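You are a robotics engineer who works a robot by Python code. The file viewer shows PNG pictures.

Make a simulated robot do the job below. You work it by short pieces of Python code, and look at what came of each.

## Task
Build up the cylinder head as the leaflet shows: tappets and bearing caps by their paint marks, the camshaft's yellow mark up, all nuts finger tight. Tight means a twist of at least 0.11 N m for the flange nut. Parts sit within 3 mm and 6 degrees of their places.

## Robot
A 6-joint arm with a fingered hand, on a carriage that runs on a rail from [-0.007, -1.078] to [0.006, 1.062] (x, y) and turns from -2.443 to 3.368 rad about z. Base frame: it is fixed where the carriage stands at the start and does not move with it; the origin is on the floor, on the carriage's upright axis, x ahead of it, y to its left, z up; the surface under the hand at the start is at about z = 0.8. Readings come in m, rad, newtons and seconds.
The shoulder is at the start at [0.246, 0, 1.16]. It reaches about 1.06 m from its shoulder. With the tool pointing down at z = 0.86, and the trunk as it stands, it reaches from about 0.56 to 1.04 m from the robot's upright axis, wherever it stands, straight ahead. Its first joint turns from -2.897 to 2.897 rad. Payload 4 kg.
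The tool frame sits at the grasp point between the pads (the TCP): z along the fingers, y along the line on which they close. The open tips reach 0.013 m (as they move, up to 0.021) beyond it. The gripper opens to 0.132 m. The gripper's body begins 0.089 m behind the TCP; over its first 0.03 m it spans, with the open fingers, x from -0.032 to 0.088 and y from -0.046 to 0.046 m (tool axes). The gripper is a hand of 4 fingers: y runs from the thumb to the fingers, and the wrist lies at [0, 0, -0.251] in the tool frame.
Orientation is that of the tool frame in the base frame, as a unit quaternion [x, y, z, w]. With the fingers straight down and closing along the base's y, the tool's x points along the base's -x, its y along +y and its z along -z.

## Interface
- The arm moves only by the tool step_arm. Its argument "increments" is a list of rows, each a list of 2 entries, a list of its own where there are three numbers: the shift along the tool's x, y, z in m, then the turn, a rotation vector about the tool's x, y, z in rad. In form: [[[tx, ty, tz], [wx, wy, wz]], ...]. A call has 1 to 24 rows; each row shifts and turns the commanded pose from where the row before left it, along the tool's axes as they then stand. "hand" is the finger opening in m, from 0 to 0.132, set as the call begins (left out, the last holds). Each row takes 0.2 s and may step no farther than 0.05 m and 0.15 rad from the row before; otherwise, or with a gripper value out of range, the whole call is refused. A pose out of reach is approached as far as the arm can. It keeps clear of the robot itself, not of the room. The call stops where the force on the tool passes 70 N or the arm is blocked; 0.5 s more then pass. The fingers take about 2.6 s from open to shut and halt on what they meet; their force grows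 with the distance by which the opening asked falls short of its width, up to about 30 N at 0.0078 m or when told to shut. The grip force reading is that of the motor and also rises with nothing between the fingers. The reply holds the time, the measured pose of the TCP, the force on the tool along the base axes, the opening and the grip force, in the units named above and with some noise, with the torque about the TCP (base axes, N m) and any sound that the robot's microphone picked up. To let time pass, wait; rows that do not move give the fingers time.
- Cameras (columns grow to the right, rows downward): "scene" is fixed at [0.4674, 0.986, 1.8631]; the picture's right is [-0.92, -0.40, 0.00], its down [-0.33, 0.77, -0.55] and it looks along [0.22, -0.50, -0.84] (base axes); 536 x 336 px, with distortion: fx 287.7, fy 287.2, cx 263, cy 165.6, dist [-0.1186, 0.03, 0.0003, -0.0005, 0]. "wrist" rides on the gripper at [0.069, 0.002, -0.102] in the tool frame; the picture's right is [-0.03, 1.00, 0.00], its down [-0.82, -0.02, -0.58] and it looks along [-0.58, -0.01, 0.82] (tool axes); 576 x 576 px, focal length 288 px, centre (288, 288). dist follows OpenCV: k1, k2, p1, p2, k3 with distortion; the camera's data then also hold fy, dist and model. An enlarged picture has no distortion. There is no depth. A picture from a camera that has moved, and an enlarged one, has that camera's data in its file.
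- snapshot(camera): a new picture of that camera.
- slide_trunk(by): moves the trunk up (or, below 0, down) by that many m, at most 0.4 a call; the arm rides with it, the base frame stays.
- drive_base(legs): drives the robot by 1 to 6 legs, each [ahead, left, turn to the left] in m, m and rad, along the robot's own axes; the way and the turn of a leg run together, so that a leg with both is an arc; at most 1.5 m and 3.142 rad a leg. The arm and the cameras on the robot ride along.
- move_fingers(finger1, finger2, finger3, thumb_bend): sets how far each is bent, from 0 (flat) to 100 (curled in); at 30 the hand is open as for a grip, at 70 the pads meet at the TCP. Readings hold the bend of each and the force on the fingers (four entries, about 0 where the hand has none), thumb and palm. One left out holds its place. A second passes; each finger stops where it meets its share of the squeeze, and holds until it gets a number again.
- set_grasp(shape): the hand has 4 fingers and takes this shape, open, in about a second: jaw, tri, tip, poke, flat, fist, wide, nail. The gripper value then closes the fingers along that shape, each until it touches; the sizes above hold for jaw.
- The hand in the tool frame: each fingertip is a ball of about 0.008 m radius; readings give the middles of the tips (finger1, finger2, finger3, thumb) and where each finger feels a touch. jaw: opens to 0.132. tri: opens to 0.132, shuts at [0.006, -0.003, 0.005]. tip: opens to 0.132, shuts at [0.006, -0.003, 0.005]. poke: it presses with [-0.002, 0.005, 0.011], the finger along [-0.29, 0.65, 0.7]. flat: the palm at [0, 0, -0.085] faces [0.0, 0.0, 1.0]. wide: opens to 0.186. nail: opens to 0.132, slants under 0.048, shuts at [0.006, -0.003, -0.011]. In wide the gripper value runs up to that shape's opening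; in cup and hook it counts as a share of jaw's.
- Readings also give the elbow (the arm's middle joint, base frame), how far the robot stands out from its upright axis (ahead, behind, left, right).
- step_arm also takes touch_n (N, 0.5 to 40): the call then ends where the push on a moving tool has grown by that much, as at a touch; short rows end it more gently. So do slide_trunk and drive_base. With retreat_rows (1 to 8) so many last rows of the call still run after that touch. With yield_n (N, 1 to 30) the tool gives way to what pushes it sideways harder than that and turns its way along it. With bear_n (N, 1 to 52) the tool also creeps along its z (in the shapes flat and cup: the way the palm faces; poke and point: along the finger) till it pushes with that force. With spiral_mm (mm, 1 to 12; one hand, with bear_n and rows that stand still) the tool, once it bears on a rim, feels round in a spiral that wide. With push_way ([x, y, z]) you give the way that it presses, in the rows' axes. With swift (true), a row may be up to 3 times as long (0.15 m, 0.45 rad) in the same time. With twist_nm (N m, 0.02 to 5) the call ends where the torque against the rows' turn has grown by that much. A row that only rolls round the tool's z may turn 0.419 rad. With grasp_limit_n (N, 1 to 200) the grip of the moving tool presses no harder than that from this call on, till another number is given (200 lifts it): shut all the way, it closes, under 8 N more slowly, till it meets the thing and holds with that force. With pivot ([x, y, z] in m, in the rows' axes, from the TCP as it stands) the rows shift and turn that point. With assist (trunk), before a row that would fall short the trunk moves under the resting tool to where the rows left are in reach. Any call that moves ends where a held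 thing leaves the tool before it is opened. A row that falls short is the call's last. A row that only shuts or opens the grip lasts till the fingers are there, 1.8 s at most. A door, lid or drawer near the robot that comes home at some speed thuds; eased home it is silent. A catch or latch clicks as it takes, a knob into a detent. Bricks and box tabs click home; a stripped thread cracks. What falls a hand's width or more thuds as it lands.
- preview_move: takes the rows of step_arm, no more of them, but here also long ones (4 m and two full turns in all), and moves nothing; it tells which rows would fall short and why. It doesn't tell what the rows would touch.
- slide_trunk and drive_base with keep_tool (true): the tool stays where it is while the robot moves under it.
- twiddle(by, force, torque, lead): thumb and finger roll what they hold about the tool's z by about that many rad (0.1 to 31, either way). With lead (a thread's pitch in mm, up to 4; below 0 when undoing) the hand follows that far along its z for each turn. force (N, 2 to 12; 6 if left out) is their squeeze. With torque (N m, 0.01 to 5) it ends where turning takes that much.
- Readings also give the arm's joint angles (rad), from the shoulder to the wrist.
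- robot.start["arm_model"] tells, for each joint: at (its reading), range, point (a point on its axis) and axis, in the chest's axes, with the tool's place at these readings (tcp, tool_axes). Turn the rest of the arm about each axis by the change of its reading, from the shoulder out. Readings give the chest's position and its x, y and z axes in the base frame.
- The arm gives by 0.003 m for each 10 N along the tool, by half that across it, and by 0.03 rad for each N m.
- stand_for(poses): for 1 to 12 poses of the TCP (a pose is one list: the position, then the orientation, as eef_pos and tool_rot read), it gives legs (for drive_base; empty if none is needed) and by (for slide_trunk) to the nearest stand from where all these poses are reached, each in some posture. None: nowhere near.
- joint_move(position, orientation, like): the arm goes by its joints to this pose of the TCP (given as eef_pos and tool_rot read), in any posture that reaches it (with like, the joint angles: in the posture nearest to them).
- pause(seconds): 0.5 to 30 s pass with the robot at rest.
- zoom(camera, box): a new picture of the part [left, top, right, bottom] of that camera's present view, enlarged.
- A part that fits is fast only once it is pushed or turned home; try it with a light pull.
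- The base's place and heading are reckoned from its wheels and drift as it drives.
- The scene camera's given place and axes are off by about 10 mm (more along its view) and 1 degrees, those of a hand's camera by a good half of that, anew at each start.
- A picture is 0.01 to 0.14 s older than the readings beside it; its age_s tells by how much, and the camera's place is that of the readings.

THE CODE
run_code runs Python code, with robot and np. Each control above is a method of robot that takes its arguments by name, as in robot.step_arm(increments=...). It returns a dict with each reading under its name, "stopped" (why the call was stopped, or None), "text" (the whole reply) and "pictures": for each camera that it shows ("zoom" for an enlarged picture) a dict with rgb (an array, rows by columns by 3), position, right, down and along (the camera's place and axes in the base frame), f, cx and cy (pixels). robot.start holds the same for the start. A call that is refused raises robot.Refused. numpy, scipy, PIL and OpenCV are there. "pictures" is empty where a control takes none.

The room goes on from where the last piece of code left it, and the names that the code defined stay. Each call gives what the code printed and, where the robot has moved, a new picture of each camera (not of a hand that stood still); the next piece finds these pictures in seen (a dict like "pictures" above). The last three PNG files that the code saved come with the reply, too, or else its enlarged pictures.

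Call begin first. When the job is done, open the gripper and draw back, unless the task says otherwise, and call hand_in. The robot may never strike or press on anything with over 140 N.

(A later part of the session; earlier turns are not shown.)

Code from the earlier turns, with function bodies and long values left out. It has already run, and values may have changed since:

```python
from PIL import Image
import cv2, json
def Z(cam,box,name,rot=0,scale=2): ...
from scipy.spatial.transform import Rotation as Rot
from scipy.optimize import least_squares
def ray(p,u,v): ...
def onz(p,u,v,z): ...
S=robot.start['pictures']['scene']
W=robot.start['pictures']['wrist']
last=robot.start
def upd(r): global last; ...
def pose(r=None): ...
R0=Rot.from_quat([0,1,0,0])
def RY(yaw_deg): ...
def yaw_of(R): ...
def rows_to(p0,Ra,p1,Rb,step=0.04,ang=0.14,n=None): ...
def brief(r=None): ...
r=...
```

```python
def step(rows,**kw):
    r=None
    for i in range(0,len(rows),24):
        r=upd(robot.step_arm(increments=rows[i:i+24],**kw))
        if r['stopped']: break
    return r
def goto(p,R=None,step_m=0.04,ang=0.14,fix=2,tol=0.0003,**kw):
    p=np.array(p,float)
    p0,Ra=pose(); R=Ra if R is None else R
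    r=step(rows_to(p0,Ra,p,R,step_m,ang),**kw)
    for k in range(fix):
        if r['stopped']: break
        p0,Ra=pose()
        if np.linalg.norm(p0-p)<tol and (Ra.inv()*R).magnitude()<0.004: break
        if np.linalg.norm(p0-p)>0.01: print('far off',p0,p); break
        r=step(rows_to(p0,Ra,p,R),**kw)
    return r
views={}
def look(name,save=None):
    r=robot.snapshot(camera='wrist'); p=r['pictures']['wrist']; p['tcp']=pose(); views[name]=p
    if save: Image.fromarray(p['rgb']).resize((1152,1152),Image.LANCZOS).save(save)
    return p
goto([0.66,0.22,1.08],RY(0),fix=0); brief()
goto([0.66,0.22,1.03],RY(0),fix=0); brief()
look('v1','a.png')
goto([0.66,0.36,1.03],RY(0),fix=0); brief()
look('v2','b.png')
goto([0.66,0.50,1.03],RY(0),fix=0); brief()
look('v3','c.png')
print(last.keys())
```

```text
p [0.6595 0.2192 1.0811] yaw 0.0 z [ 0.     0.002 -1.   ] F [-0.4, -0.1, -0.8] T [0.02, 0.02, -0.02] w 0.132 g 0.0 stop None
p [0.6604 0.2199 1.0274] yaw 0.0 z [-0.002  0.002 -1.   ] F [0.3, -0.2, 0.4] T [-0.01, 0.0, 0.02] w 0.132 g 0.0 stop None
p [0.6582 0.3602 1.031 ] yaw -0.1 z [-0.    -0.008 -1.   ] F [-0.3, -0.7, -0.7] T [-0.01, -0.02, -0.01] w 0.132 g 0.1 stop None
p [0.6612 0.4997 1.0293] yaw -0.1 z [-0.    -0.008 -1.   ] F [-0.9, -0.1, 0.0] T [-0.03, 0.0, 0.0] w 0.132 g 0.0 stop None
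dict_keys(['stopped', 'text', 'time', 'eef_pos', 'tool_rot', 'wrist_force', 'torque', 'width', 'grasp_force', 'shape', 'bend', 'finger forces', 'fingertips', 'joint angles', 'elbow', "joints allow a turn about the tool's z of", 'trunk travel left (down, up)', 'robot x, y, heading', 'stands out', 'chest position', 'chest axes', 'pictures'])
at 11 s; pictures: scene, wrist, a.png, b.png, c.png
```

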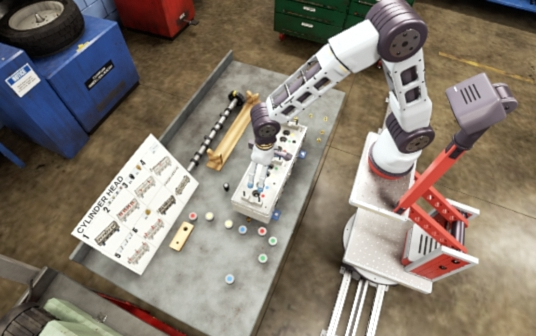

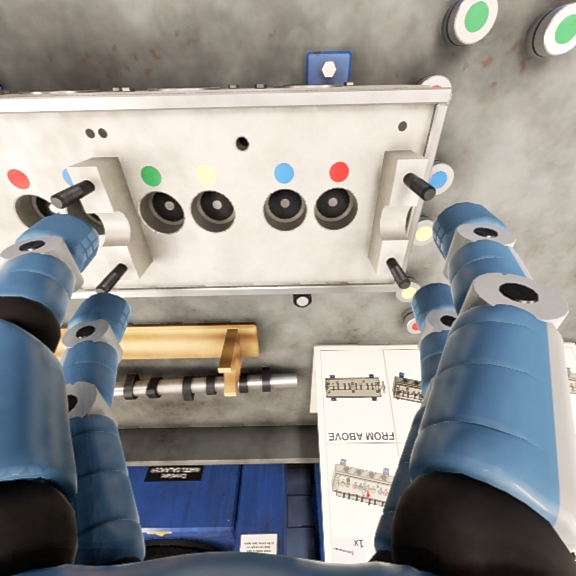

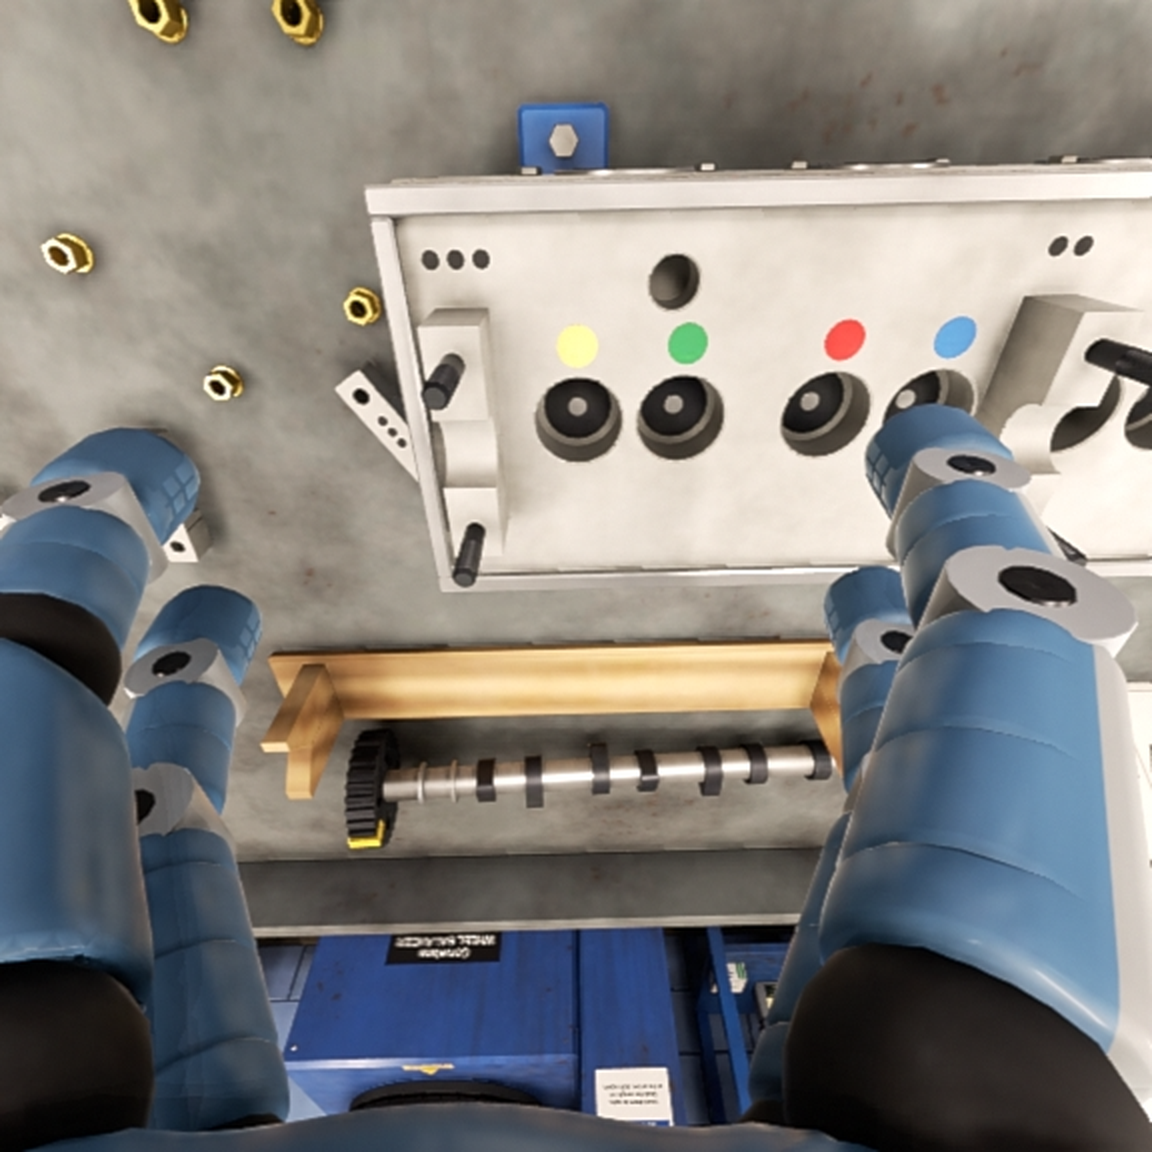

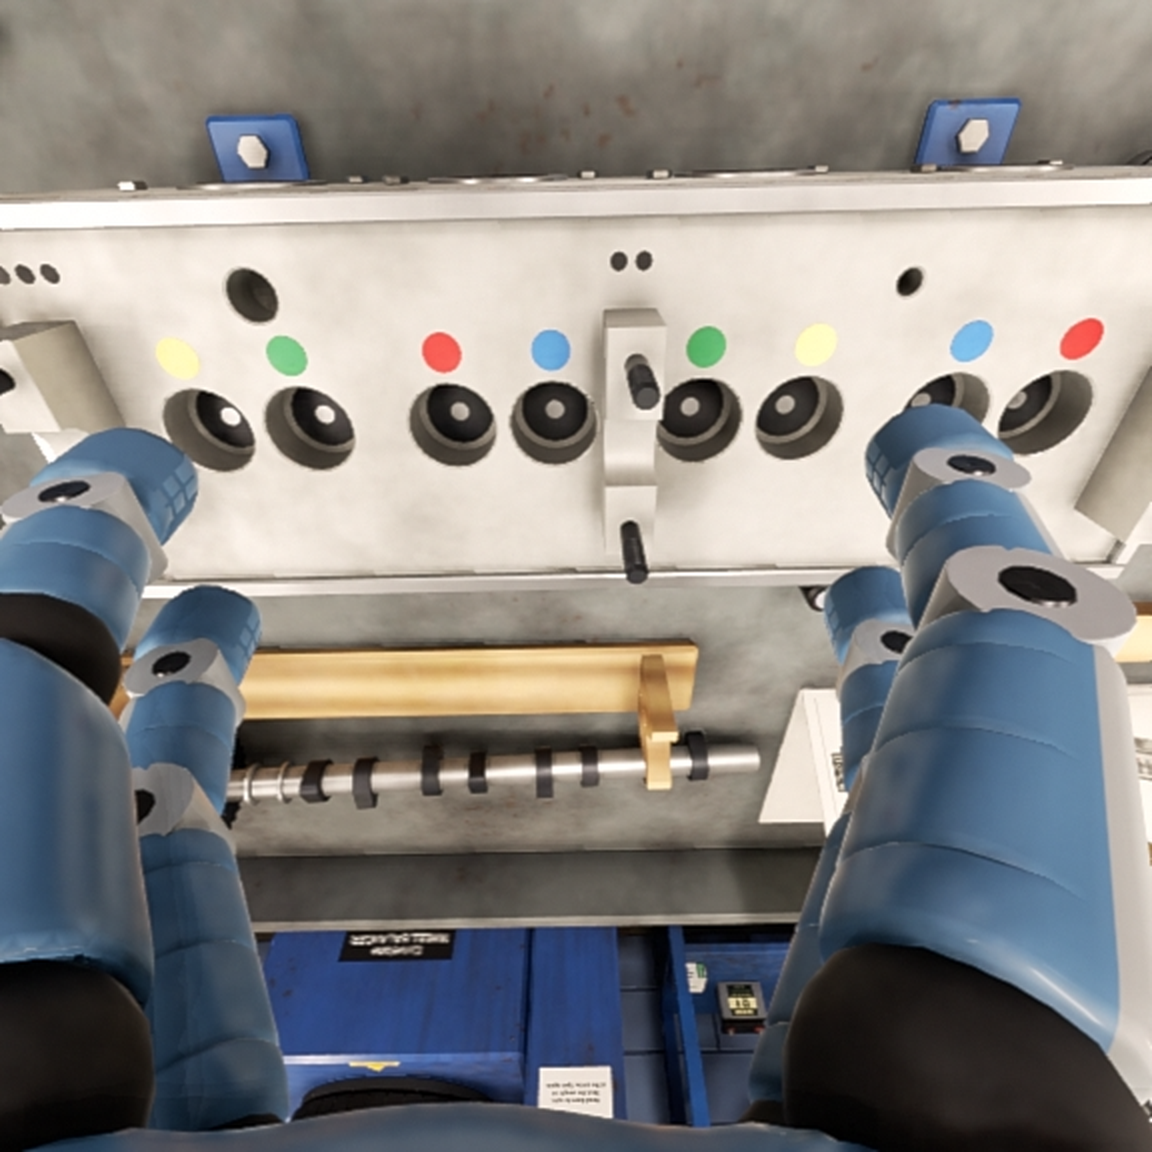

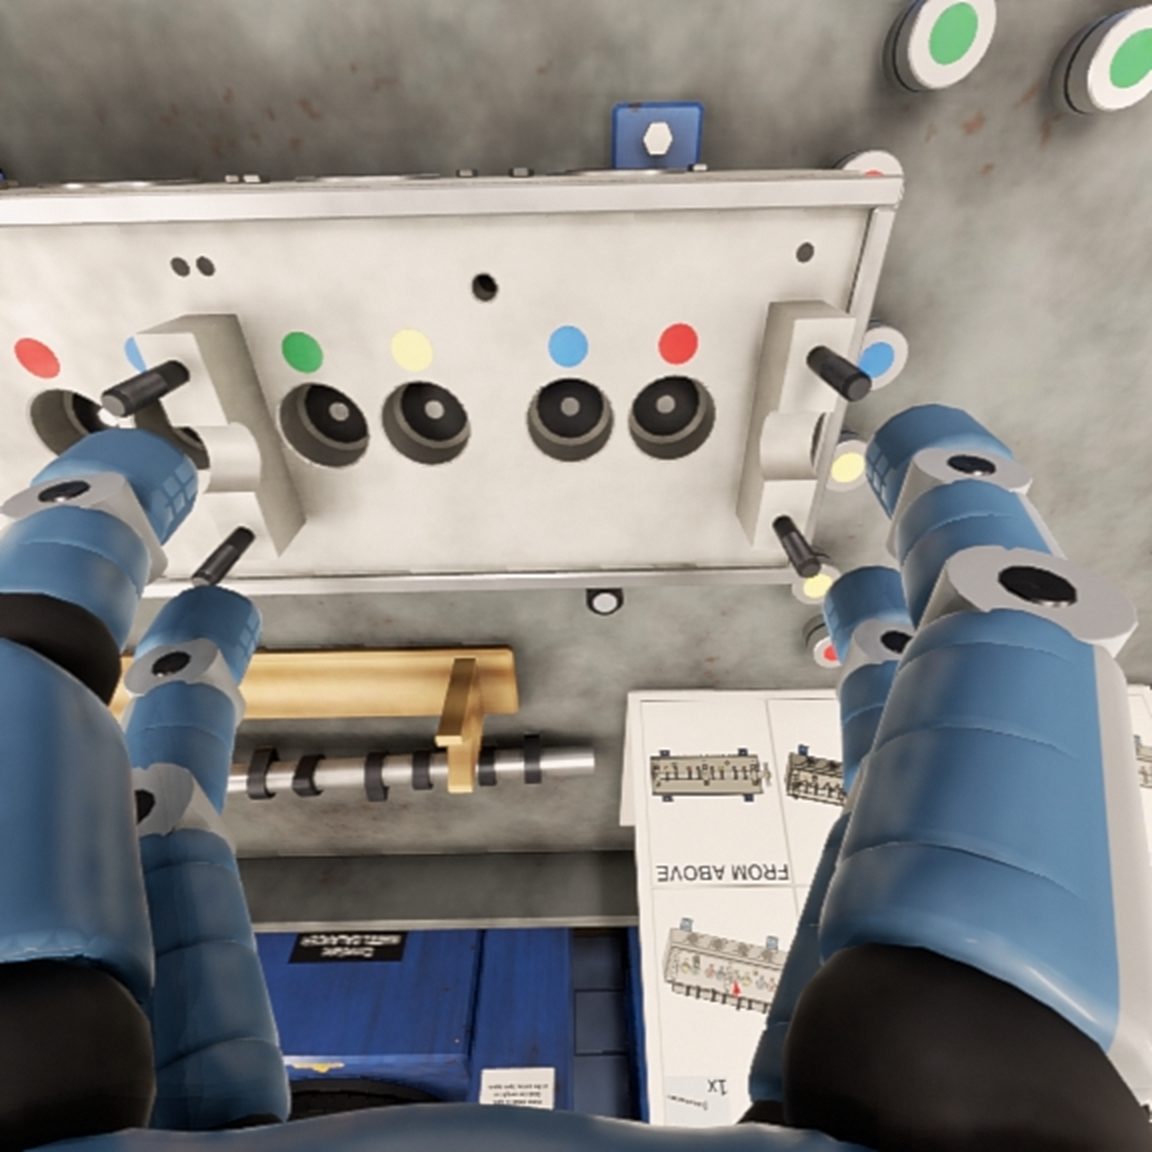

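```python
print(last['text'])
cmd=list(pose())
def sync():
    global cmd
    cmd=list(pose())
def raw(p,R=None,step_m=0.04,ang=0.14,n=None,tail=0,**kw):
    global cmd
    R=cmd[1] if R is None else R
    rows=rows_to(cmd[0],cmd[1],np.array(p,float),R,step_m,ang,n)+[[[0,0,0],[0,0,0]]]*tail
    r=step(rows,**kw)
    if r['stopped']: 
        sync()
    else: cmd=[np.array(p,float),R]
    return r
# probe how the commanded pose relates to the measured one
for d in ([0,0,0.01],[0,0,-0.01],[0.01,0,0],[-0.01,0,0],[0,0.01,0],[0,-0.01,0],[0,0,0],[0.0005,0,0],[0.0005,0,0],[0.0005,0,0],[-0.0005,0,0],[-0.0005,0,0],[-0.0005,0,0]):
    raw(cmd[0]+d); p,R=pose(); print(d,(p-cmd[0])*1000,(R*cmd[1].inv()).as_rotvec(),last['time'])
```

```text
time: 11.5
eef_pos: [0.6612, 0.4997, 1.0293]
tool_rot: [0.001, 1.0, -0.004, 0.0]
wrist_force: [-0.9, -0.1, 0.0]
torque: [-0.03, 0.0, 0.0]
width: 0.132
grasp_force: 0.0
shape: jaw
bend: [30.0, 30.0, 30.0, 30.0]
finger forces: [0.0, 0.0, 0.0, 0.1, 0.0, 0.0]
fingertips: [[0.0178, 0.0745, 0.0041], [-0.0183, 0.0739, 0.0055], [-0.0184, -0.0741, 0.0049], [0.018, -0.0741, 0.0047]]
joint angles: [-0.564, 0.412, 0.0, 1.99, -0.009, 0.744, -0.998]
elbow: [0.4239, 0.3513, 1.5299]
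joints allow a turn about the tool's z of: [4.014, -1.92]
trunk travel left (down, up): [-0.475, 0.153]
robot x, y, heading: [0.0006, 0.2422, -0.002]
stands out: [0.723, 0.3, 1.052, 1.549]
chest position: [0.2466, 0.2405, 1.1597]
chest axes: [[1.0, -0.0001, 0.0], [0.0001, 1.0, 0.0], [0.0, 0.0, 1.0]]
[0, 0, 0.01] [0.2 0.7 1.1] [ 0.006 -0.002  0.002] 12.1
[0, 0, -0.01] [ 0.5 -0.5  1. ] [ 0.006 -0.002  0.002] 12.7
[0.01, 0, 0] [-0.4  0.3  0.5] [ 0.006 -0.002  0.002] 13.5
[-0.01, 0, 0] [0.2 0.9 1.2] [ 0.006 -0.002  0.   ] 14.1
[0, 0.01, 0] [-1.4  0.7  0.9] [ 0.006 -0.002  0.002] 14.6
[0, -0.01, 0] [-0.2 -0.6  0.4] [ 0.006 -0.002  0.002] 15.3
[0, 0, 0] [-0.2 -0.5  0.5] [ 0.006 -0.002  0.002] 15.5
[0.0005, 0, 0] [-0.7 -0.5  0.5] [ 0.006 -0.002  0.002] 15.8
[0.0005, 0, 0] [ 0.8 -0.1  0.6] [ 0.006 -0.002  0.002] 16.2
[0.0005, 0, 0] [ 0.2 -0.1  0.7] [ 0.006 -0.002  0.002] 16.5
[-0.0005, 0, 0] [ 0.6 -0.1  0.6] [ 0.006 -0.002  0.002] 16.8
[-0.0005, 0, 0] [-0.8  1.   0.2] [ 0.006 -0.002  0.002] 17.5
[-0.0005, 0, 0] [-0.3 -0.7  1. ] [ 0.006 -0.002  0.002] 18.2
at 18 s; pictures: scene, wrist
```

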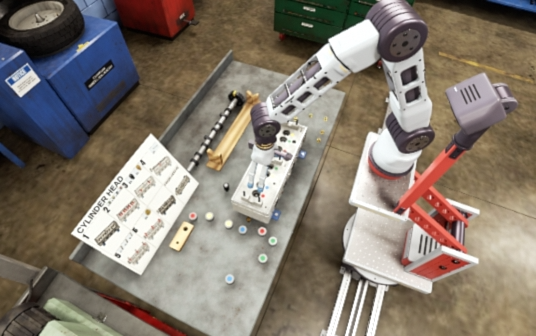

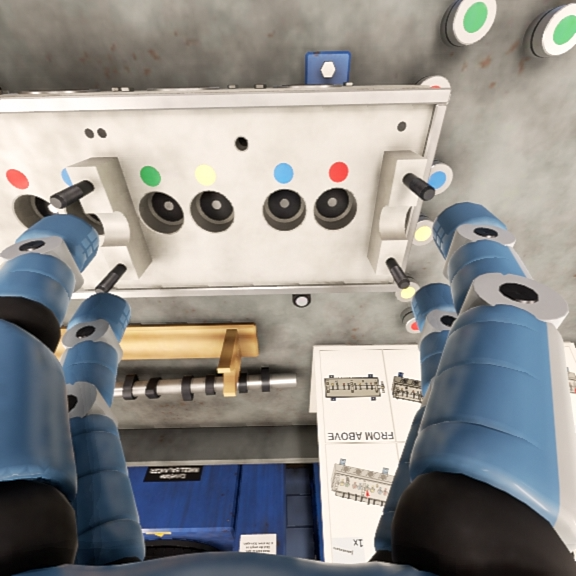

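```python
def goto(p,R=None,tol=None,tries=6,**kw):
    """move; then (if tol) nudge until the measured pose is within tol"""
    global cmd
    p=np.array(p,float); R=cmd[1] if R is None else R
    r=raw(p,R,**kw)
    if r['stopped']: print('STOP',r['stopped']); return r
    if tol:
        for k in range(tries):
            pm,Rm=pose(); e=p-pm; er=(R*Rm.inv()).as_rotvec()
            if np.linalg.norm(e)<tol and np.linalg.norm(er)<0.007: break
            if np.linalg.norm(e)>0.006: print('far off',e); break
            g=0.6
            cmd=[p-g*e, Rot.from_rotvec(-g*er*(np.linalg.norm(er)>0.004))*R]
            r=raw(p,R,tail=1)
            if r['stopped']: print('STOP',r['stopped']); return r
    return r
def settle_look(name,save=None):
    upd(robot.pause(seconds=0.5)); return look(name,save)
sync()
settle_look('c0')
cal=[([0.70,0.46,1.03],-45),([0.70,0.52,1.02],-90),([0.70,0.36,1.04],-90),([0.72,0.40,1.03],-135),([0.74,0.46,1.02],-180),([0.74,0.26,1.02],-180),([0.72,0.33,1.12],-180),([0.70,0.22,1.03],-230),([0.70,0.30,1.03],-135),([0.68,0.30,1.03],-60),([0.66,0.24,1.02],0),([0.66,0.36,1.12],0),([0.68,0.36,1.03],45)]
for i,(p,y) in enumerate(cal):
    # keep yaw steps under 180 deg
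    r=goto(p,RY(y)); 
    if r['stopped']: break
    settle_look('c%d'%(i+1)); brief()
ims=[views['c%d'%i]['rgb'] for i in range(12)]
Image.fromarray(np.vstack([np.hstack([cv2.resize(x,(300,300)) for x in ims[j*4:j*4+4]]) for j in range(3)])).save('a.png')
```

```text
p [0.6992 0.4612 1.0282] yaw -44.9 z [ 0.001  0.002 -1.   ] F [0.2, -0.1, -0.5] T [-0.01, -0.01, 0.01] w 0.132 g 0.0 stop None
p [0.702  0.521  1.0196] yaw -89.8 z [-0.001  0.001 -1.   ] F [0.3, -0.5, -0.8] T [0.02, -0.01, 0.02] w 0.132 g 0.1 stop None
p [0.6998 0.3607 1.0392] yaw -89.8 z [-0.001  0.001 -1.   ] F [-0.2, -0.9, 0.3] T [0.0, 0.0, 0.01] w 0.132 g 0.0 stop None
p [0.7215 0.4017 1.0294] yaw -134.7 z [ 0.006  0.002 -1.   ] F [-0.1, 0.8, -0.2] T [-0.01, 0.02, 0.01] w 0.132 g 0.1 stop None
p [0.7408 0.4607 1.0191] yaw -179.7 z [-0.004 -0.    -1.   ] F [0.4, 0.3, -0.8] T [0.0, 0.03, 0.0] w 0.132 g 0.1 stop None
p [0.7404 0.2615 1.0182] yaw -179.8 z [-0.004 -0.    -1.   ] F [-0.3, 0.9, 0.7] T [0.0, 0.0, -0.02] w 0.132 g 0.0 stop None
p [0.7204 0.3296 1.1186] yaw -179.8 z [-0.004 -0.    -1.   ] F [0.5, 0.3, 0.4] T [-0.01, -0.02, -0.02] w 0.132 g 0.0 stop None
p [0.6997 0.2204 1.0274] yaw 130.1 z [-0.     0.009 -1.   ] F [-0.5, -0.3, 0.6] T [-0.01, 0.01, 0.0] w 0.132 g 0.1 stop None
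p [0.7006 0.2998 1.0271] yaw -134.7 z [-0.002  0.006 -1.   ] F [-0.1, -0.4, 0.7] T [0.01, 0.03, 0.0] w 0.132 g 0.0 stop None
p [0.6798 0.3017 1.0278] yaw -59.7 z [ 0.001  0.002 -1.   ] F [-0.2, -0.3, 0.3] T [-0.01, 0.02, -0.01] w 0.132 g 0.1 stop None
p [0.6609 0.2413 1.0178] yaw 0.1 z [ 0.  0. -1.] F [0.3, -0.2, 0.0] T [0.01, -0.01, 0.0] w 0.132 g 0.0 stop None
p [0.6609 0.3597 1.1187] yaw 0.1 z [ 0.002  0.004 -1.   ] F [-0.2, 0.2, 0.2] T [0.02, 0.0, 0.03] w 0.132 g 0.0 stop None
p [0.6795 0.3593 1.0286] yaw 45.3 z [ 0.     0.004 -1.   ] F [-0.9, -0.6, 0.2] T [0.01, 0.04, 0.02] w 0.132 g 0.1 stop None
at 47 s; pictures: scene, wrist, a.png
```

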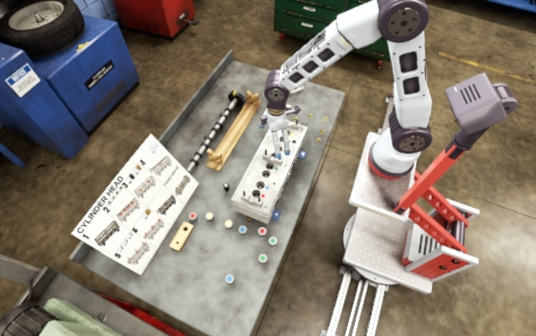

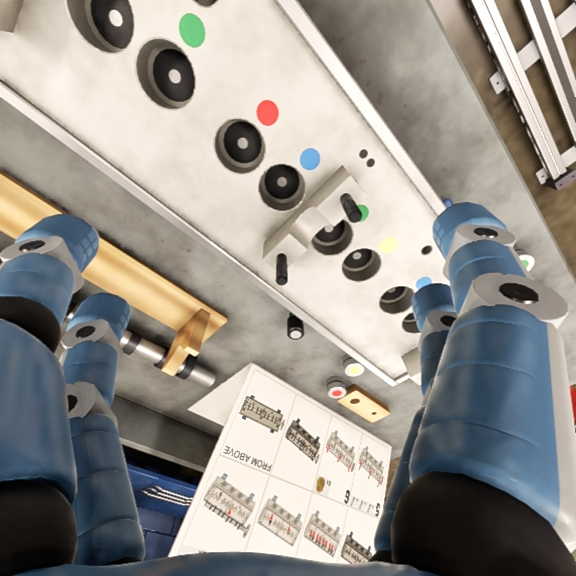

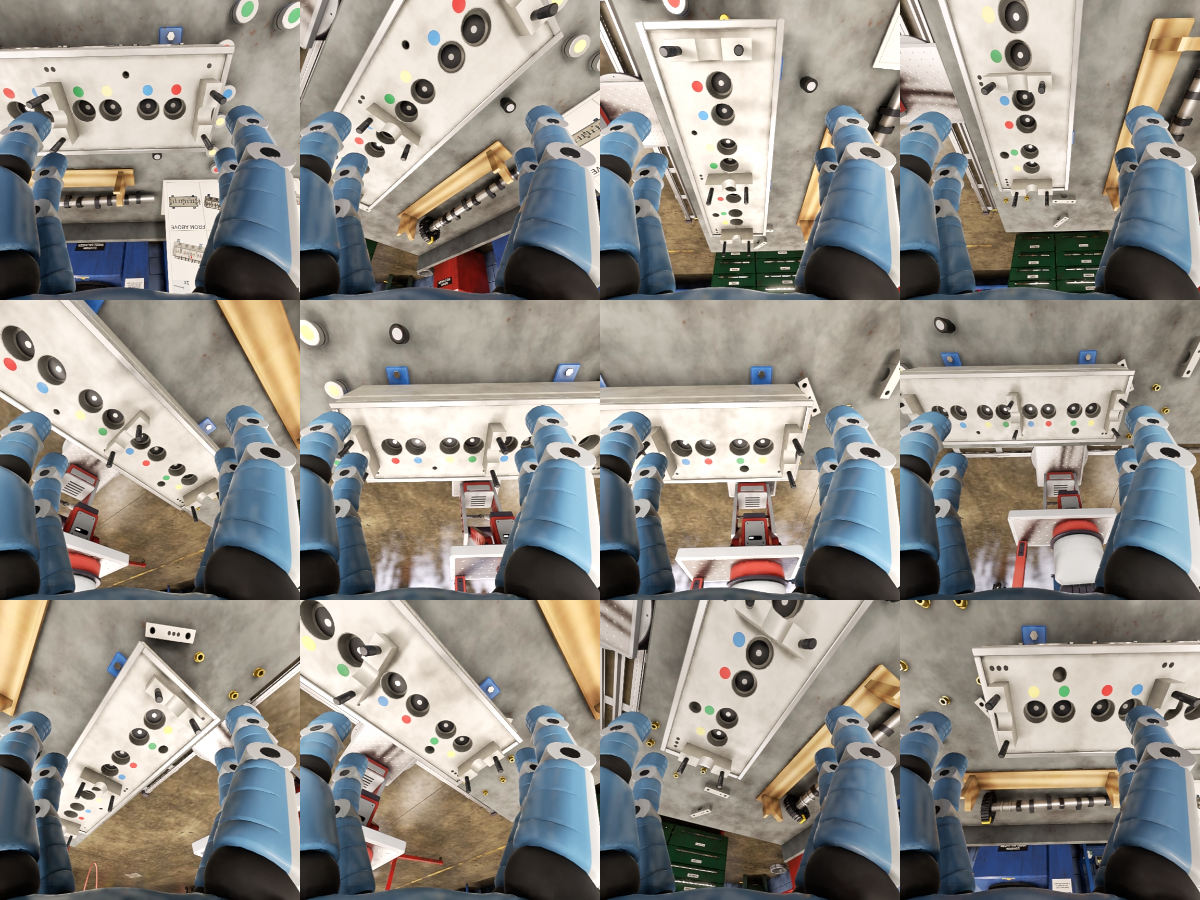

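```python
def Rc(p): return np.column_stack([p['right'],p['down'],p['along']])
HE=np.zeros(7)
def cam(p,he=None):
    he=HE if he is None else he
    R=Rc(p); U,_,Vt=np.linalg.svd(R); R=U@Vt
    if np.linalg.norm(p['position']-S['position'])<1e-6: return SC(p)
    return p['position']+R@he[:3], R@Rot.from_rotvec(he[3:6]).as_matrix(), p['f']*(1+he[6])
def SC(p): return p['position'],Rc(p),p['f']
def proj(p,X,he=None):
    o,R,f=cam(p,he); Y=(np.atleast_2d(X)-o)@R
    return np.column_stack([p['cx']+f*Y[:,0]/Y[:,2],p['cy']+f*Y[:,1]/Y[:,2]])
def cray(p,u,v):
    o,R,f=cam(p); d=R@np.array([(u-p['cx'])/f,(v-p['cy'])/f,1]); return o,d/np.linalg.norm(d)
def onz(p,u,v,z):
    o,d=cray(p,u,v); return o+d*(z-o[2])/d[2]
def tri(obs):
    A=np.zeros((3,3));b=np.zeros(3)
    for p,u,v in obs:
        o,d=cray(p,u,v);M=np.eye(3)-np.outer(d,d);A+=M;b+=M@o
    return np.linalg.solve(A,b)
print(tri([(views['v1'],344,171),(views['v2'],143.5,177.5)]),tri([(views['v2'],486,170),(views['v3'],284,172.5)]))
zd=0.87
dots=np.array([onz(views['v2'],u/2,v/2,zd) for u,v in [(177,357),(287,355),(442,352),(551,350),(706,346),(816,344),(972,340),(1082,338)]])
dcol='YGRBGYBR'
print(dots)
def cmask(rgb,c):
    a=rgb.astype(float);r,g,b=a[...,0],a[...,1],a[...,2]
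    return {'R':r-(g+b)/2,'G':g-(r+b)/2,'B':b-r,'Y':(r+g)/2-b}[c]
def blob(p,uv,c,rad):
    m=cmask(p['rgb'],c); u,v=uv
    H,Wd=m.shape
    x0,x1,y0,y1=int(max(0,u-rad)),int(min(Wd,u+rad)),int(max(0,v-rad)),int(min(H,v+rad))
    if x1-x0<5 or y1-y0<5: return None
    sub=cv2.GaussianBlur(m,(0,0),0.7)[y0:y1,x0:x1]; bg=np.median(sub); mx=np.percentile(sub,99.5)
    if mx-bg<20: return None
    n,lab,st,ce=cv2.connectedComponentsWithStats((sub>(bg+mx)/2).astype(np.uint8))
    best=None
    for k in range(1,n):
        x,y,w,h,a=st[k]
        if a<15 or x==0 or y==0 or x+w==sub.shape[1] or y+h==sub.shape[0]: continue
        if best is None or a>best[2]: best=(ce[k][0]+x0,ce[k][1]+y0,a)
    return best
def circle(c,r,n=24,nrm='z'):
    t=np.linspace(0,2*np.pi,n,endpoint=False)
    return np.array(c)+np.column_stack([r*np.cos(t),r*np.sin(t),0*t])
names=['c%d'%i for i in range(14)]
for it in range(3):
    obs=[]
    for nme in names:
        p=views[nme]
        for j in range(8):
            o,R,f=cam(p)
            if (dots[j]-o)@R[:,2]<0.05: continue
            uv=proj(p,dots[j])[0]; cc=proj(p,circle(dots[j],0.007)); ar=cv2.contourArea(cc.astype(np.float32))
            b=blob(p,uv,dcol[j],np.sqrt(ar)*(1.9 if it==0 else 1.3)+4)
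            if b is not None: obs.append((nme,j,b[0],b[1],b[2]/ar))
    med=np.median([o[4] for o in obs]); obs=[o for o in obs if abs(o[4]/med-1)<0.15]
    def res(x):
        D=x[7:].reshape(8,3)
        out=[]
        for n,j,u,v,_ in obs:
            cc=proj(views[n],circle(D[j],0.007*np.sqrt(med)),x[:7]); M=cv2.moments(cc.astype(np.float32).reshape(-1,1,2)) if False else None
            xx,yy=cc[:,0],cc[:,1];cr=xx*np.roll(yy,-1)-np.roll(xx,-1)*yy;A=cr.sum()/2
            out+= [((xx+np.roll(xx,-1))*cr).sum()/6/A-u,((yy+np.roll(yy,-1))*cr).sum()/6/A-v]
        return np.array(out)
    s=least_squares(res,np.r_[HE,dots.ravel()],loss='soft_l1',f_scale=0.5,x_scale=0.001)
    HE=s.x[:7];dots=s.x[7:].reshape(8,3);print(len(obs),med,np.std(s.fun),HE)
print(dots)
rr=s.fun.reshape(-1,2)
for nme in names:
    e=np.array([rr[i] for i,o in enumerate(obs) if o[0]==nme]); 
    if len(e):print(nme,len(e),e.mean(0),e.std(0))
```

```text
[0.6406 0.2587 0.9245] [0.643  0.4962 0.922 ]
[[0.6532 0.1826 0.87  ]
 [0.6536 0.2316 0.87  ]
 [0.6541 0.3001 0.87  ]
 [0.6544 0.3478 0.87  ]
 [0.6545 0.4152 0.87  ]
 [0.6548 0.4627 0.87  ]
 [0.6549 0.5293 0.87  ]
 [0.6552 0.576  0.87  ]]
13 1.3081679144040959 0.02600487011285127 [ 0.0358 -0.0131  0.0653  0.0979 -0.0457 -0.0472  0.0185]
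11 0.8047474913882918 2.3348260722167336e-09 [-0.0166  0.5905 -0.9766  0.0879  0.0541  0.0492  0.8485]
6 0.8887083317648743 1.4451653579930492e-07 [-0.0168  0.5853 -0.9556  0.0768  0.0665  0.0371  0.8534]
[[0.6236 0.2256 1.8357]
 [0.6347 0.3185 0.968 ]
 [0.6389 0.339  0.9032]
 [0.9046 0.4043 0.9455]
 [0.652  0.4174 1.8788]
 [0.7655 0.8496 1.1439]
 [0.6525 0.5017 1.8746]
 [0.8748 0.8672 1.1132]]
c5 2 [0. 0.] [0. 0.]
c6 1 [ 0. -0.] [0. 0.]
c7 1 [-0.  0.] [0. 0.]
c12 1 [ 0. -0.] [0. 0.]
c13 1 [-0. -0.] [0. 0.]
at 47 s; pictures: none, as the robot has not moved
```

```python
HE=np.zeros(7)
zd=0.922
dots=np.array([onz(views['v2'],u/2,v/2,zd) for u,v in [(177,357),(287,355),(442,352),(551,350),(706,346),(816,344),(972,340),(1082,338)]])
def cent(cc):
    xx,yy=cc[:,0],cc[:,1];cr=xx*np.roll(yy,-1)-np.roll(xx,-1)*yy;A=cr.sum()/2
    return np.array([((xx+np.roll(xx,-1))*cr).sum()/6/A,((yy+np.roll(yy,-1))*cr).sum()/6/A]),abs(A)
for it in range(3):
    obs=[]
    for nme in names:
        p=views[nme]
        for j in range(8):
            o,R,f=cam(p)
            if (dots[j]-o)@R[:,2]<0.05: continue
            uv,ar=cent(proj(p,circle(dots[j],0.007)))
            b=blob(p,uv,dcol[j],np.sqrt(ar)*(2.2 if it==0 else 1.3)+4)
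            if b is not None: obs.append((nme,j,b[0],b[1],b[2]/ar))
    med=np.median([o[4] for o in obs]); obs=[o for o in obs if abs(o[4]/med-1)<0.2]
    def res(x):
        D=x[7:].reshape(8,3)
        return np.concatenate([cent(proj(views[n],circle(D[j],0.007),x[:7]))[0]-[u,v] for n,j,u,v,_ in obs]+[x[:7]*10])
    s=least_squares(res,np.r_[HE,dots.ravel()],loss='soft_l1',f_scale=0.5,x_scale=0.001)
    HE=s.x[:7];dots=s.x[7:].reshape(8,3);print(len(obs),med,np.std(s.fun),HE)
print(dots)
rr=s.fun[:-7].reshape(-1,2)
for nme in names:
    e=np.array([rr[i] for i,o in enumerate(obs) if o[0]==nme]); 
    if len(e):print(nme,len(e),e.mean(0),e.std(0))
```

```text
58 0.9363720973462109 1.274225116240168 [ 0.0088 -0.0039  0.0076 -0.0076  0.008   0.0036  0.0057]
80 0.8945914042345896 0.6968854877507346 [ 0.0072  0.0173 -0.022  -0.0058  0.0141  0.0081  0.0075]
80 0.8994016114589577 0.6958059944002609 [ 0.0072  0.0175 -0.0222 -0.0058  0.0141  0.0081  0.0075]
[[0.6453 0.2307 0.9508]
 [0.6454 0.2687 0.9509]
 [0.6457 0.3228 0.9507]
 [0.646  0.361  0.9503]
 [0.6463 0.4152 0.9509]
 [0.6466 0.4531 0.9503]
 [0.6468 0.5073 0.9502]
 [0.6469 0.5453 0.9501]]
c0 5 [ 0.0688 -0.0684] [0.2974 0.2493]
c1 4 [-0.099  -0.0948] [0.2915 0.1621]
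c2 7 [0.1259 0.078 ] [0.0508 0.1378]
c3 6 [-0.0525 -0.8957] [0.0837 0.1507]
c4 8 [-0.2522 -1.1692] [0.1477 0.2279]
c5 5 [1.1283 0.6148] [0.297  0.2366]
c6 4 [-0.3818  0.7375] [0.12   0.2172]
c7 7 [ 0.653  -0.7709] [0.3608 0.089 ]
c8 7 [-0.3329 -0.051 ] [0.2481 0.1618]
c9 6 [0.1029 1.2775] [0.4374 0.6279]
c10 4 [0.1485 0.2535] [0.1103 0.1085]
c11 4 [-0.3931 -0.65  ] [0.0518 0.0671]
c12 8 [-0.7918  0.6096] [0.5622 0.2726]
c13 5 [1.6068 0.2282] [0.1868 0.1024]
at 47 s; pictures: none, as the robot has not moved
```

```python
for n in names:
    p=views[n];tp,tR=p['tcp']; print(n,tR.inv().apply(p['position']-tp),(tR.inv()*Rot.from_matrix(Rc(p))).as_rotvec())
def RT(yaw,ax,deg): return RY(yaw)*Rot.from_euler(ax,deg,degrees=True)
cal2=[([0.68,0.38,1.08],RT(0,'y',25)),([0.62,0.38,1.06],RT(0,'y',-22)),([0.68,0.40,1.08],RT(0,'x',25)),([0.68,0.36,1.08],RT(0,'x',-25)),([0.68,0.36,1.08],RT(-90,'y',30)),([0.68,0.46,1.08],RT(-90,'y',-20)),([0.70,0.46,1.08],RT(-90,'x',20))]
for i,(p,R) in enumerate(cal2):
    r=goto(p,R)
    if r['stopped']: break
    settle_look('t%d'%i); brief()
goto([0.68,0.40,1.08],RY(-45));brief()
```

```text
c0 [ 0.0675  0.0026 -0.1014] [-0.4746 -0.4889  1.5414]
c1 [ 0.0676  0.0033 -0.1028] [-0.4785 -0.4921  1.5406]
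c2 [ 0.0697  0.0017 -0.1019] [-0.4775 -0.4909  1.5414]
c3 [ 0.0685  0.0027 -0.1018] [-0.4789 -0.4911  1.5413]
c4 [ 0.0681  0.0028 -0.1012] [-0.4777 -0.4913  1.5395]
c5 [ 0.0703  0.0003 -0.102 ] [-0.4751 -0.4892  1.543 ]
c6 [ 0.0701  0.0024 -0.101 ] [-0.4766 -0.4879  1.5387]
c7 [ 0.0694  0.0009 -0.1018] [-0.4755 -0.49    1.5397]
c8 [ 0.0701  0.0007 -0.1015] [-0.4771 -0.4883  1.5437]
c9 [ 0.0709  0.0019 -0.103 ] [-0.4766 -0.4908  1.5416]
c10 [ 0.0674  0.0025 -0.102 ] [-0.4767 -0.4899  1.5408]
c11 [ 0.0682  0.0007 -0.1018] [-0.482  -0.4916  1.5386]
c12 [ 0.0689  0.0021 -0.1002] [-0.4752 -0.4903  1.5405]
c13 [ 0.0674 -0.0001 -0.1006] [-0.4769 -0.4899  1.5411]
p [0.6789 0.3806 1.0776] yaw 0.4 z [-0.416 -0.001 -0.909] F [-0.4, -0.4, -0.9] T [0.0, -0.03, -0.01] w 0.132 g 0.1 stop None
p [0.6205 0.3816 1.057 ] yaw 0.2 z [ 0.377  0.007 -0.926] F [0.4, 0.2, -0.1] T [0.0, 0.0, 0.01] w 0.132 g 0.0 stop None
p [0.68   0.401  1.0765] yaw -0.1 z [-0.    -0.418 -0.908] F [-0.1, -0.7, 0.0] T [-0.01, -0.02, -0.01] w 0.132 g 0.1 stop None
p [0.6803 0.3616 1.077 ] yaw 0.0 z [-0.002  0.424 -0.906] F [0.5, 0.3, 0.2] T [-0.01, -0.01, 0.02] w 0.132 g 0.0 stop None
p [0.6806 0.3608 1.0777] yaw -89.4 z [-0.001  0.501 -0.865] F [0.4, -0.2, -1.4] T [-0.01, 0.04, 0.02] w 0.132 g 0.1 stop None
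p [0.6798 0.4602 1.0783] yaw -89.5 z [ 0.004 -0.337 -0.941] F [0.5, 0.2, 0.7] T [-0.03, 0.0, -0.04] w 0.132 g 0.1 stop None
p [0.6993 0.4605 1.079 ] yaw -89.4 z [-0.34  -0.002 -0.94 ] F [0.4, 0.5, -0.4] T [0.02, 0.0, -0.03] w 0.132 g 0.1 stop None
p [0.679  0.4011 1.0775] yaw -44.8 z [ 0.002 -0.001 -1.   ] F [-0.4, 0.8, 0.2] T [-0.01, 0.02, 0.01] w 0.132 g 0.1 stop None
at 66 s; pictures: scene, wrist
```

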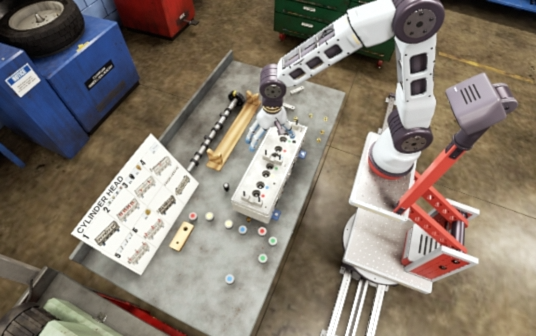

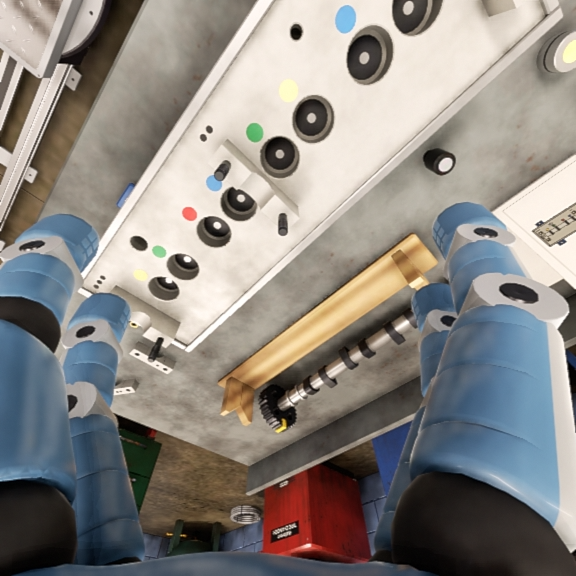

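```python
names=['c%d'%i for i in range(14)]+['t%d'%i for i in range(7)]
HE=np.array([0.007,0,0,-0.005,0.012,0.008,0.0]); dots[:,2]=0.922
for it in range(3):
    obs=[]
    for nme in names:
        p=views[nme]
        for j in range(8):
            o,R,f=cam(p)
            if (dots[j]-o)@R[:,2]<0.05: continue
            uv,ar=cent(proj(p,circle(dots[j],0.007)))
            b=blob(p,uv,dcol[j],np.sqrt(ar)*(2.2 if it==0 else 1.3)+4)
            if b is not None: obs.append((nme,j,b[0],b[1],b[2]/ar))
    med=np.median([o[4] for o in obs]); obs=[o for o in obs if abs(o[4]/med-1)<0.2]
    s=least_squares(res,np.r_[HE,dots.ravel()],loss='soft_l1',f_scale=0.5,x_scale=0.001)
    HE=s.x[:7];dots=s.x[7:].reshape(8,3);print(len(obs),med,np.std(s.fun),HE)
print(dots)
cmdp={'c%d'%(i+1):(np.array(p),RY(y)) for i,(p,y) in enumerate(cal)}; cmdp.update({'t%d'%i:(np.array(p),R) for i,(p,R) in enumerate(cal2)})
T0=np.array([0.069,0.002,-0.102]);RC0=Rot.from_rotvec([-0.4771,-0.490,1.541])
def mk(p,tp,tR):
    q=dict(p); q['position']=tp+tR.apply(T0); M=(tR*RC0).as_matrix(); q['right'],q['down'],q['along']=M.T; return q
ob2=[o for o in obs if o[0] in cmdp]
for src in ('cam','tcp','cmd','cmdpos+camrot','cmdpos+tcprot','campos+tcprot'):
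    V={}
    for n in cmdp:
        p=views[n]; Rt=Rot.from_matrix(Rc(p))*RC0.inv()
        V[n]={'cam':p,'tcp':mk(p,*p['tcp']),'cmd':mk(p,*cmdp[n]),'cmdpos+camrot':mk(p,cmdp[n][0],Rt),'cmdpos+tcprot':mk(p,cmdp[n][0],p['tcp'][1]),'campos+tcprot':mk(p,p['position']-p['tcp'][1].apply(T0),p['tcp'][1])}[src]
    def res2(x):
        D=x[7:].reshape(8,3)
        return np.concatenate([cent(proj(V[n],circle(D[j],0.007),x[:7]))[0]-[u,v] for n,j,u,v,_ in ob2]+[x[:7]*10])
    s2=least_squares(res2,np.r_[HE,dots.ravel()],x_scale=0.001); print(src,np.std(s2.fun),s2.x[:7],s2.x[7:10],s2.x[-3:])
```

```text
129 0.9279746136277905 0.6296559811096043 [ 0.0072 -0.0004  0.0031 -0.0051  0.0142  0.0088  0.0079]
130 0.8992051302134776 0.6260022295230856 [ 0.0072 -0.0005  0.0032 -0.0053  0.0142  0.0088  0.0075]
130 0.8990129588379037 0.6260675385372461 [ 0.0072 -0.0005  0.0032 -0.0053  0.0142  0.0088  0.0075]
[[0.6452 0.2309 0.9194]
 [0.6454 0.2689 0.9194]
 [0.6457 0.323  0.9193]
 [0.646  0.3612 0.919 ]
 [0.6462 0.4153 0.9194]
 [0.6465 0.4533 0.9188]
 [0.6467 0.5075 0.9188]
 [0.647  0.5454 0.9188]]
cam 0.6256436686751375 [ 0.0073 -0.0004  0.0037 -0.005   0.0141  0.0084  0.0051] [0.6452 0.2308 0.9196] [0.6469 0.5455 0.9189]
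tcp 0.6686120211328341 [ 0.0069  0.0017  0.0059  0.0009  0.0126  0.0067 -0.0047] [0.6442 0.2313 0.9207] [0.6463 0.545  0.9214]
cmd 0.6204899571551374 [ 0.0068 -0.      0.0033 -0.0058  0.0149  0.0067  0.0042] [0.6435 0.23   0.9226] [0.6462 0.5443 0.9218]
cmdpos+camrot 0.483487329885478 [ 0.007  -0.0003  0.0035 -0.0044  0.0131  0.0083  0.0068] [0.644  0.2306 0.9219] [0.646  0.5444 0.9218]
cmdpos+tcprot 0.5210345807587886 [ 0.0072 -0.0002  0.004  -0.0035  0.0118  0.0084  0.0062] [0.6437 0.2306 0.9213] [0.6462 0.5444 0.9219]
campos+tcprot 0.606582596463416 [ 0.0078  0.      0.0044 -0.0028  0.0118  0.0093  0.0044] [0.6448 0.2308 0.9186] [0.6473 0.5455 0.9189]
at 66 s; pictures: none, as the robot has not moved
```

```python
HE=np.array([0.0071,-0.0003,0.0034,-0.0047,0.0136,0.0085,0.0068])
ZR=[[[0,0,0],[0,0,0]]]
def hand(w,n=1,**kw):
    return upd(robot.step_arm(increments=ZR*n,hand=w,**kw))
goto([0.68,0.40,1.10],RY(-90-24))
ims=[];ims2=[]
def scene_at(X,half=22):
    o,R,f=SC(S);Y=(np.array(X)-o)@R
    uv,_=cv2.projectPoints(Y[None],np.zeros(3),np.zeros(3),np.array([[S['f'],0,S['cx']],[0,S['fy'],S['cy']],[0,0,1]]),np.array(S['dist']))
    u,v=uv[0,0]; return robot.zoom(camera='scene',box=[u-half*1.6,v-half,u+half*1.6,v+half])['pictures']['zoom']
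for sh in ('jaw','tri','tip','nail'):
    r=upd(robot.set_grasp(shape=sh)); print(sh,r['width'],r['fingertips'])
    for w in (0.06,0.045,0.03,0.015,0.0):
        r=hand(w); print('  ',w,r['width'],r['fingertips'],r['bend'])
        if w==0.03: ims.append(robot.snapshot(camera='wrist')['pictures']['wrist']['rgb']); ims2.append(scene_at(pose()[0]+[0,0,0.05],28)['rgb'])
Image.fromarray(np.vstack([np.hstack(ims[:2]),np.hstack(ims[2:])])).save('a.png')
Image.fromarray(np.vstack([np.hstack(ims2[:2]),np.hstack(ims2[2:])])).save('b.png')
```

```text
jaw 0.132 [[0.0178, 0.0745, 0.0041], [-0.0183, 0.0739, 0.0055], [-0.0184, -0.0741, 0.0049], [0.018, -0.0741, 0.0047]]
   0.06 0.0584 [[0.0181, 0.037, 0.0049], [-0.0187, 0.0385, 0.0044], [-0.0178, -0.0372, 0.005], [0.0179, -0.0384, 0.0049]] [53.0, 53.0, 53.0, 52.0]
   0.045 0.0441 [[0.0179, 0.0304, 0.0054], [-0.0179, 0.0307, 0.0048], [-0.0178, -0.0299, 0.0051], [0.0182, -0.0298, 0.0052]] [57.0, 57.0, 57.0, 56.0]
   0.03 0.0258 [[0.0178, 0.0182, 0.0026], [-0.0184, 0.0167, 0.0034], [-0.0183, -0.0173, 0.0024], [0.0178, -0.0184, 0.0034]] [66.0, 66.0, 66.0, 63.0]
   0.015 0.0148 [[0.0178, 0.0154, 0.0051], [-0.0184, 0.0153, 0.0043], [-0.018, -0.0145, 0.0049], [0.0178, -0.0153, 0.0053]] [66.0, 66.0, 66.0, 66.0]
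   0.0 0.0 [[0.0179, 0.0067, 0.0054], [-0.0184, 0.0048, 0.0049], [-0.0177, -0.0046, 0.0048], [0.0179, -0.0037, 0.0045]] [71.0, 71.0, 72.0, 70.0]
tri 0.1226 [[0.0184, 0.0696, 0.0078], [-0.0174, 0.0694, 0.0067], [-0.0177, -0.0687, 0.0069], [0.018, -0.0681, 0.0074]]
   0.06 0.0602 [[0.0177, 0.038, 0.0052], [-0.018, 0.0377, 0.0055], [-0.0176, -0.0384, 0.0047], [0.0182, -0.0394, 0.0045]] [52.0, 52.0, 52.0, 52.0]
   0.045 0.0445 [[0.0188, 0.0303, 0.0046], [-0.0178, 0.0302, 0.0047], [-0.0184, -0.0298, 0.0055], [0.0177, -0.0304, 0.0051]] [57.0, 57.0, 57.0, 57.0]
   0.03 0.028 [[0.0178, 0.0214, 0.005], [-0.0183, 0.0214, 0.0058], [-0.0181, -0.0224, 0.0049], [0.018, -0.0223, 0.0049]] [61.0, 62.0, 61.0, 61.0]
   0.015 0.0148 [[0.0178, 0.0149, 0.0054], [-0.0182, 0.0149, 0.0055], [-0.0178, -0.0149, 0.006], [0.0178, -0.0163, 0.0054]] [66.0, 66.0, 65.0, 66.0]
   0.0 0.0001 [[0.018, 0.0067, 0.005], [-0.0174, 0.0053, 0.0047], [-0.0176, -0.0049, 0.0045], [0.0182, -0.0032, 0.0051]] [71.0, 71.0, 71.0, 70.0]
tip 0.1235 [[0.0179, 0.0655, 0.0087], [-0.0179, 0.0672, 0.0084], [-0.0182, -0.0659, 0.0095], [0.0184, -0.0696, 0.007]]
   0.06 0.0595 [[0.0182, 0.0379, 0.0047], [-0.0182, 0.0377, 0.0051], [-0.0186, -0.0365, 0.0055], [0.0185, -0.0383, 0.0054]] [52.0, 52.0, 52.0, 52.0]
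   0.045 0.0453 [[0.0181, 0.0296, 0.005], [-0.0174, 0.0296, 0.0048], [-0.0173, -0.0299, 0.0057], [0.0177, -0.0307, 0.0052]] [56.0, 56.0, 56.0, 56.0]
   0.03 0.0279 [[0.0175, 0.0192, 0.0043], [-0.0179, 0.0199, 0.0038], [-0.018, -0.0182, 0.0041], [0.0181, -0.0216, 0.0056]] [64.0, 63.0, 64.0, 61.0]
   0.015 0.0162 [[0.0183, 0.0133, 0.0038], [-0.0187, 0.0148, 0.004], [-0.0182, -0.0145, 0.0041], [0.0179, -0.0135, 0.004]] [67.0, 66.0, 67.0, 65.0]
   0.0 0.0 [[0.0178, 0.0049, 0.0051], [-0.0173, 0.0044, 0.0039], [-0.0179, -0.0049, 0.0045], [0.0179, -0.0045, 0.0049]] [71.0, 72.0, 72.0, 70.0]
nail 0.1223 [[0.0171, 0.0669, 0.0075], [-0.0188, 0.0711, 0.0062], [-0.0183, -0.0683, 0.0077], [0.0182, -0.0687, 0.007]]
   0.06 0.0589 [[0.0187, 0.0305, -0.0045], [-0.0181, 0.0301, -0.0043], [-0.018, -0.0308, -0.0041], [0.0179, -0.0334, -0.0027]] [59.0, 59.0, 59.0, 44.0]
   0.045 0.0453 [[0.0177, 0.0276, -0.0106], [-0.0187, 0.0281, -0.0113], [-0.0179, -0.0289, -0.0114], [0.0182, -0.0313, -0.0092]] [62.0, 62.0, 62.0, 44.0]
   0.03 0.0286 [[0.0184, 0.0222, -0.0111], [-0.018, 0.0219, -0.0107], [-0.0185, -0.023, -0.0105], [0.0183, -0.0211, -0.0104]] [66.0, 66.0, 66.0, 50.0]
   0.015 0.0127 [[0.0176, 0.0108, -0.0129], [-0.0178, 0.0109, -0.0127], [-0.0179, -0.0109, -0.0123], [0.0179, -0.0138, -0.0108]] [74.0, 74.0, 74.0, 56.0]
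   0.0 0.0 [[0.0176, 0.0041, -0.0123], [-0.0184, 0.005, -0.012], [-0.0186, -0.0051, -0.012], [0.0177, -0.005, -0.0128]] [76.0, 76.0, 76.0, 87.0]
at 100 s; pictures: scene, wrist, a.png, b.png
```

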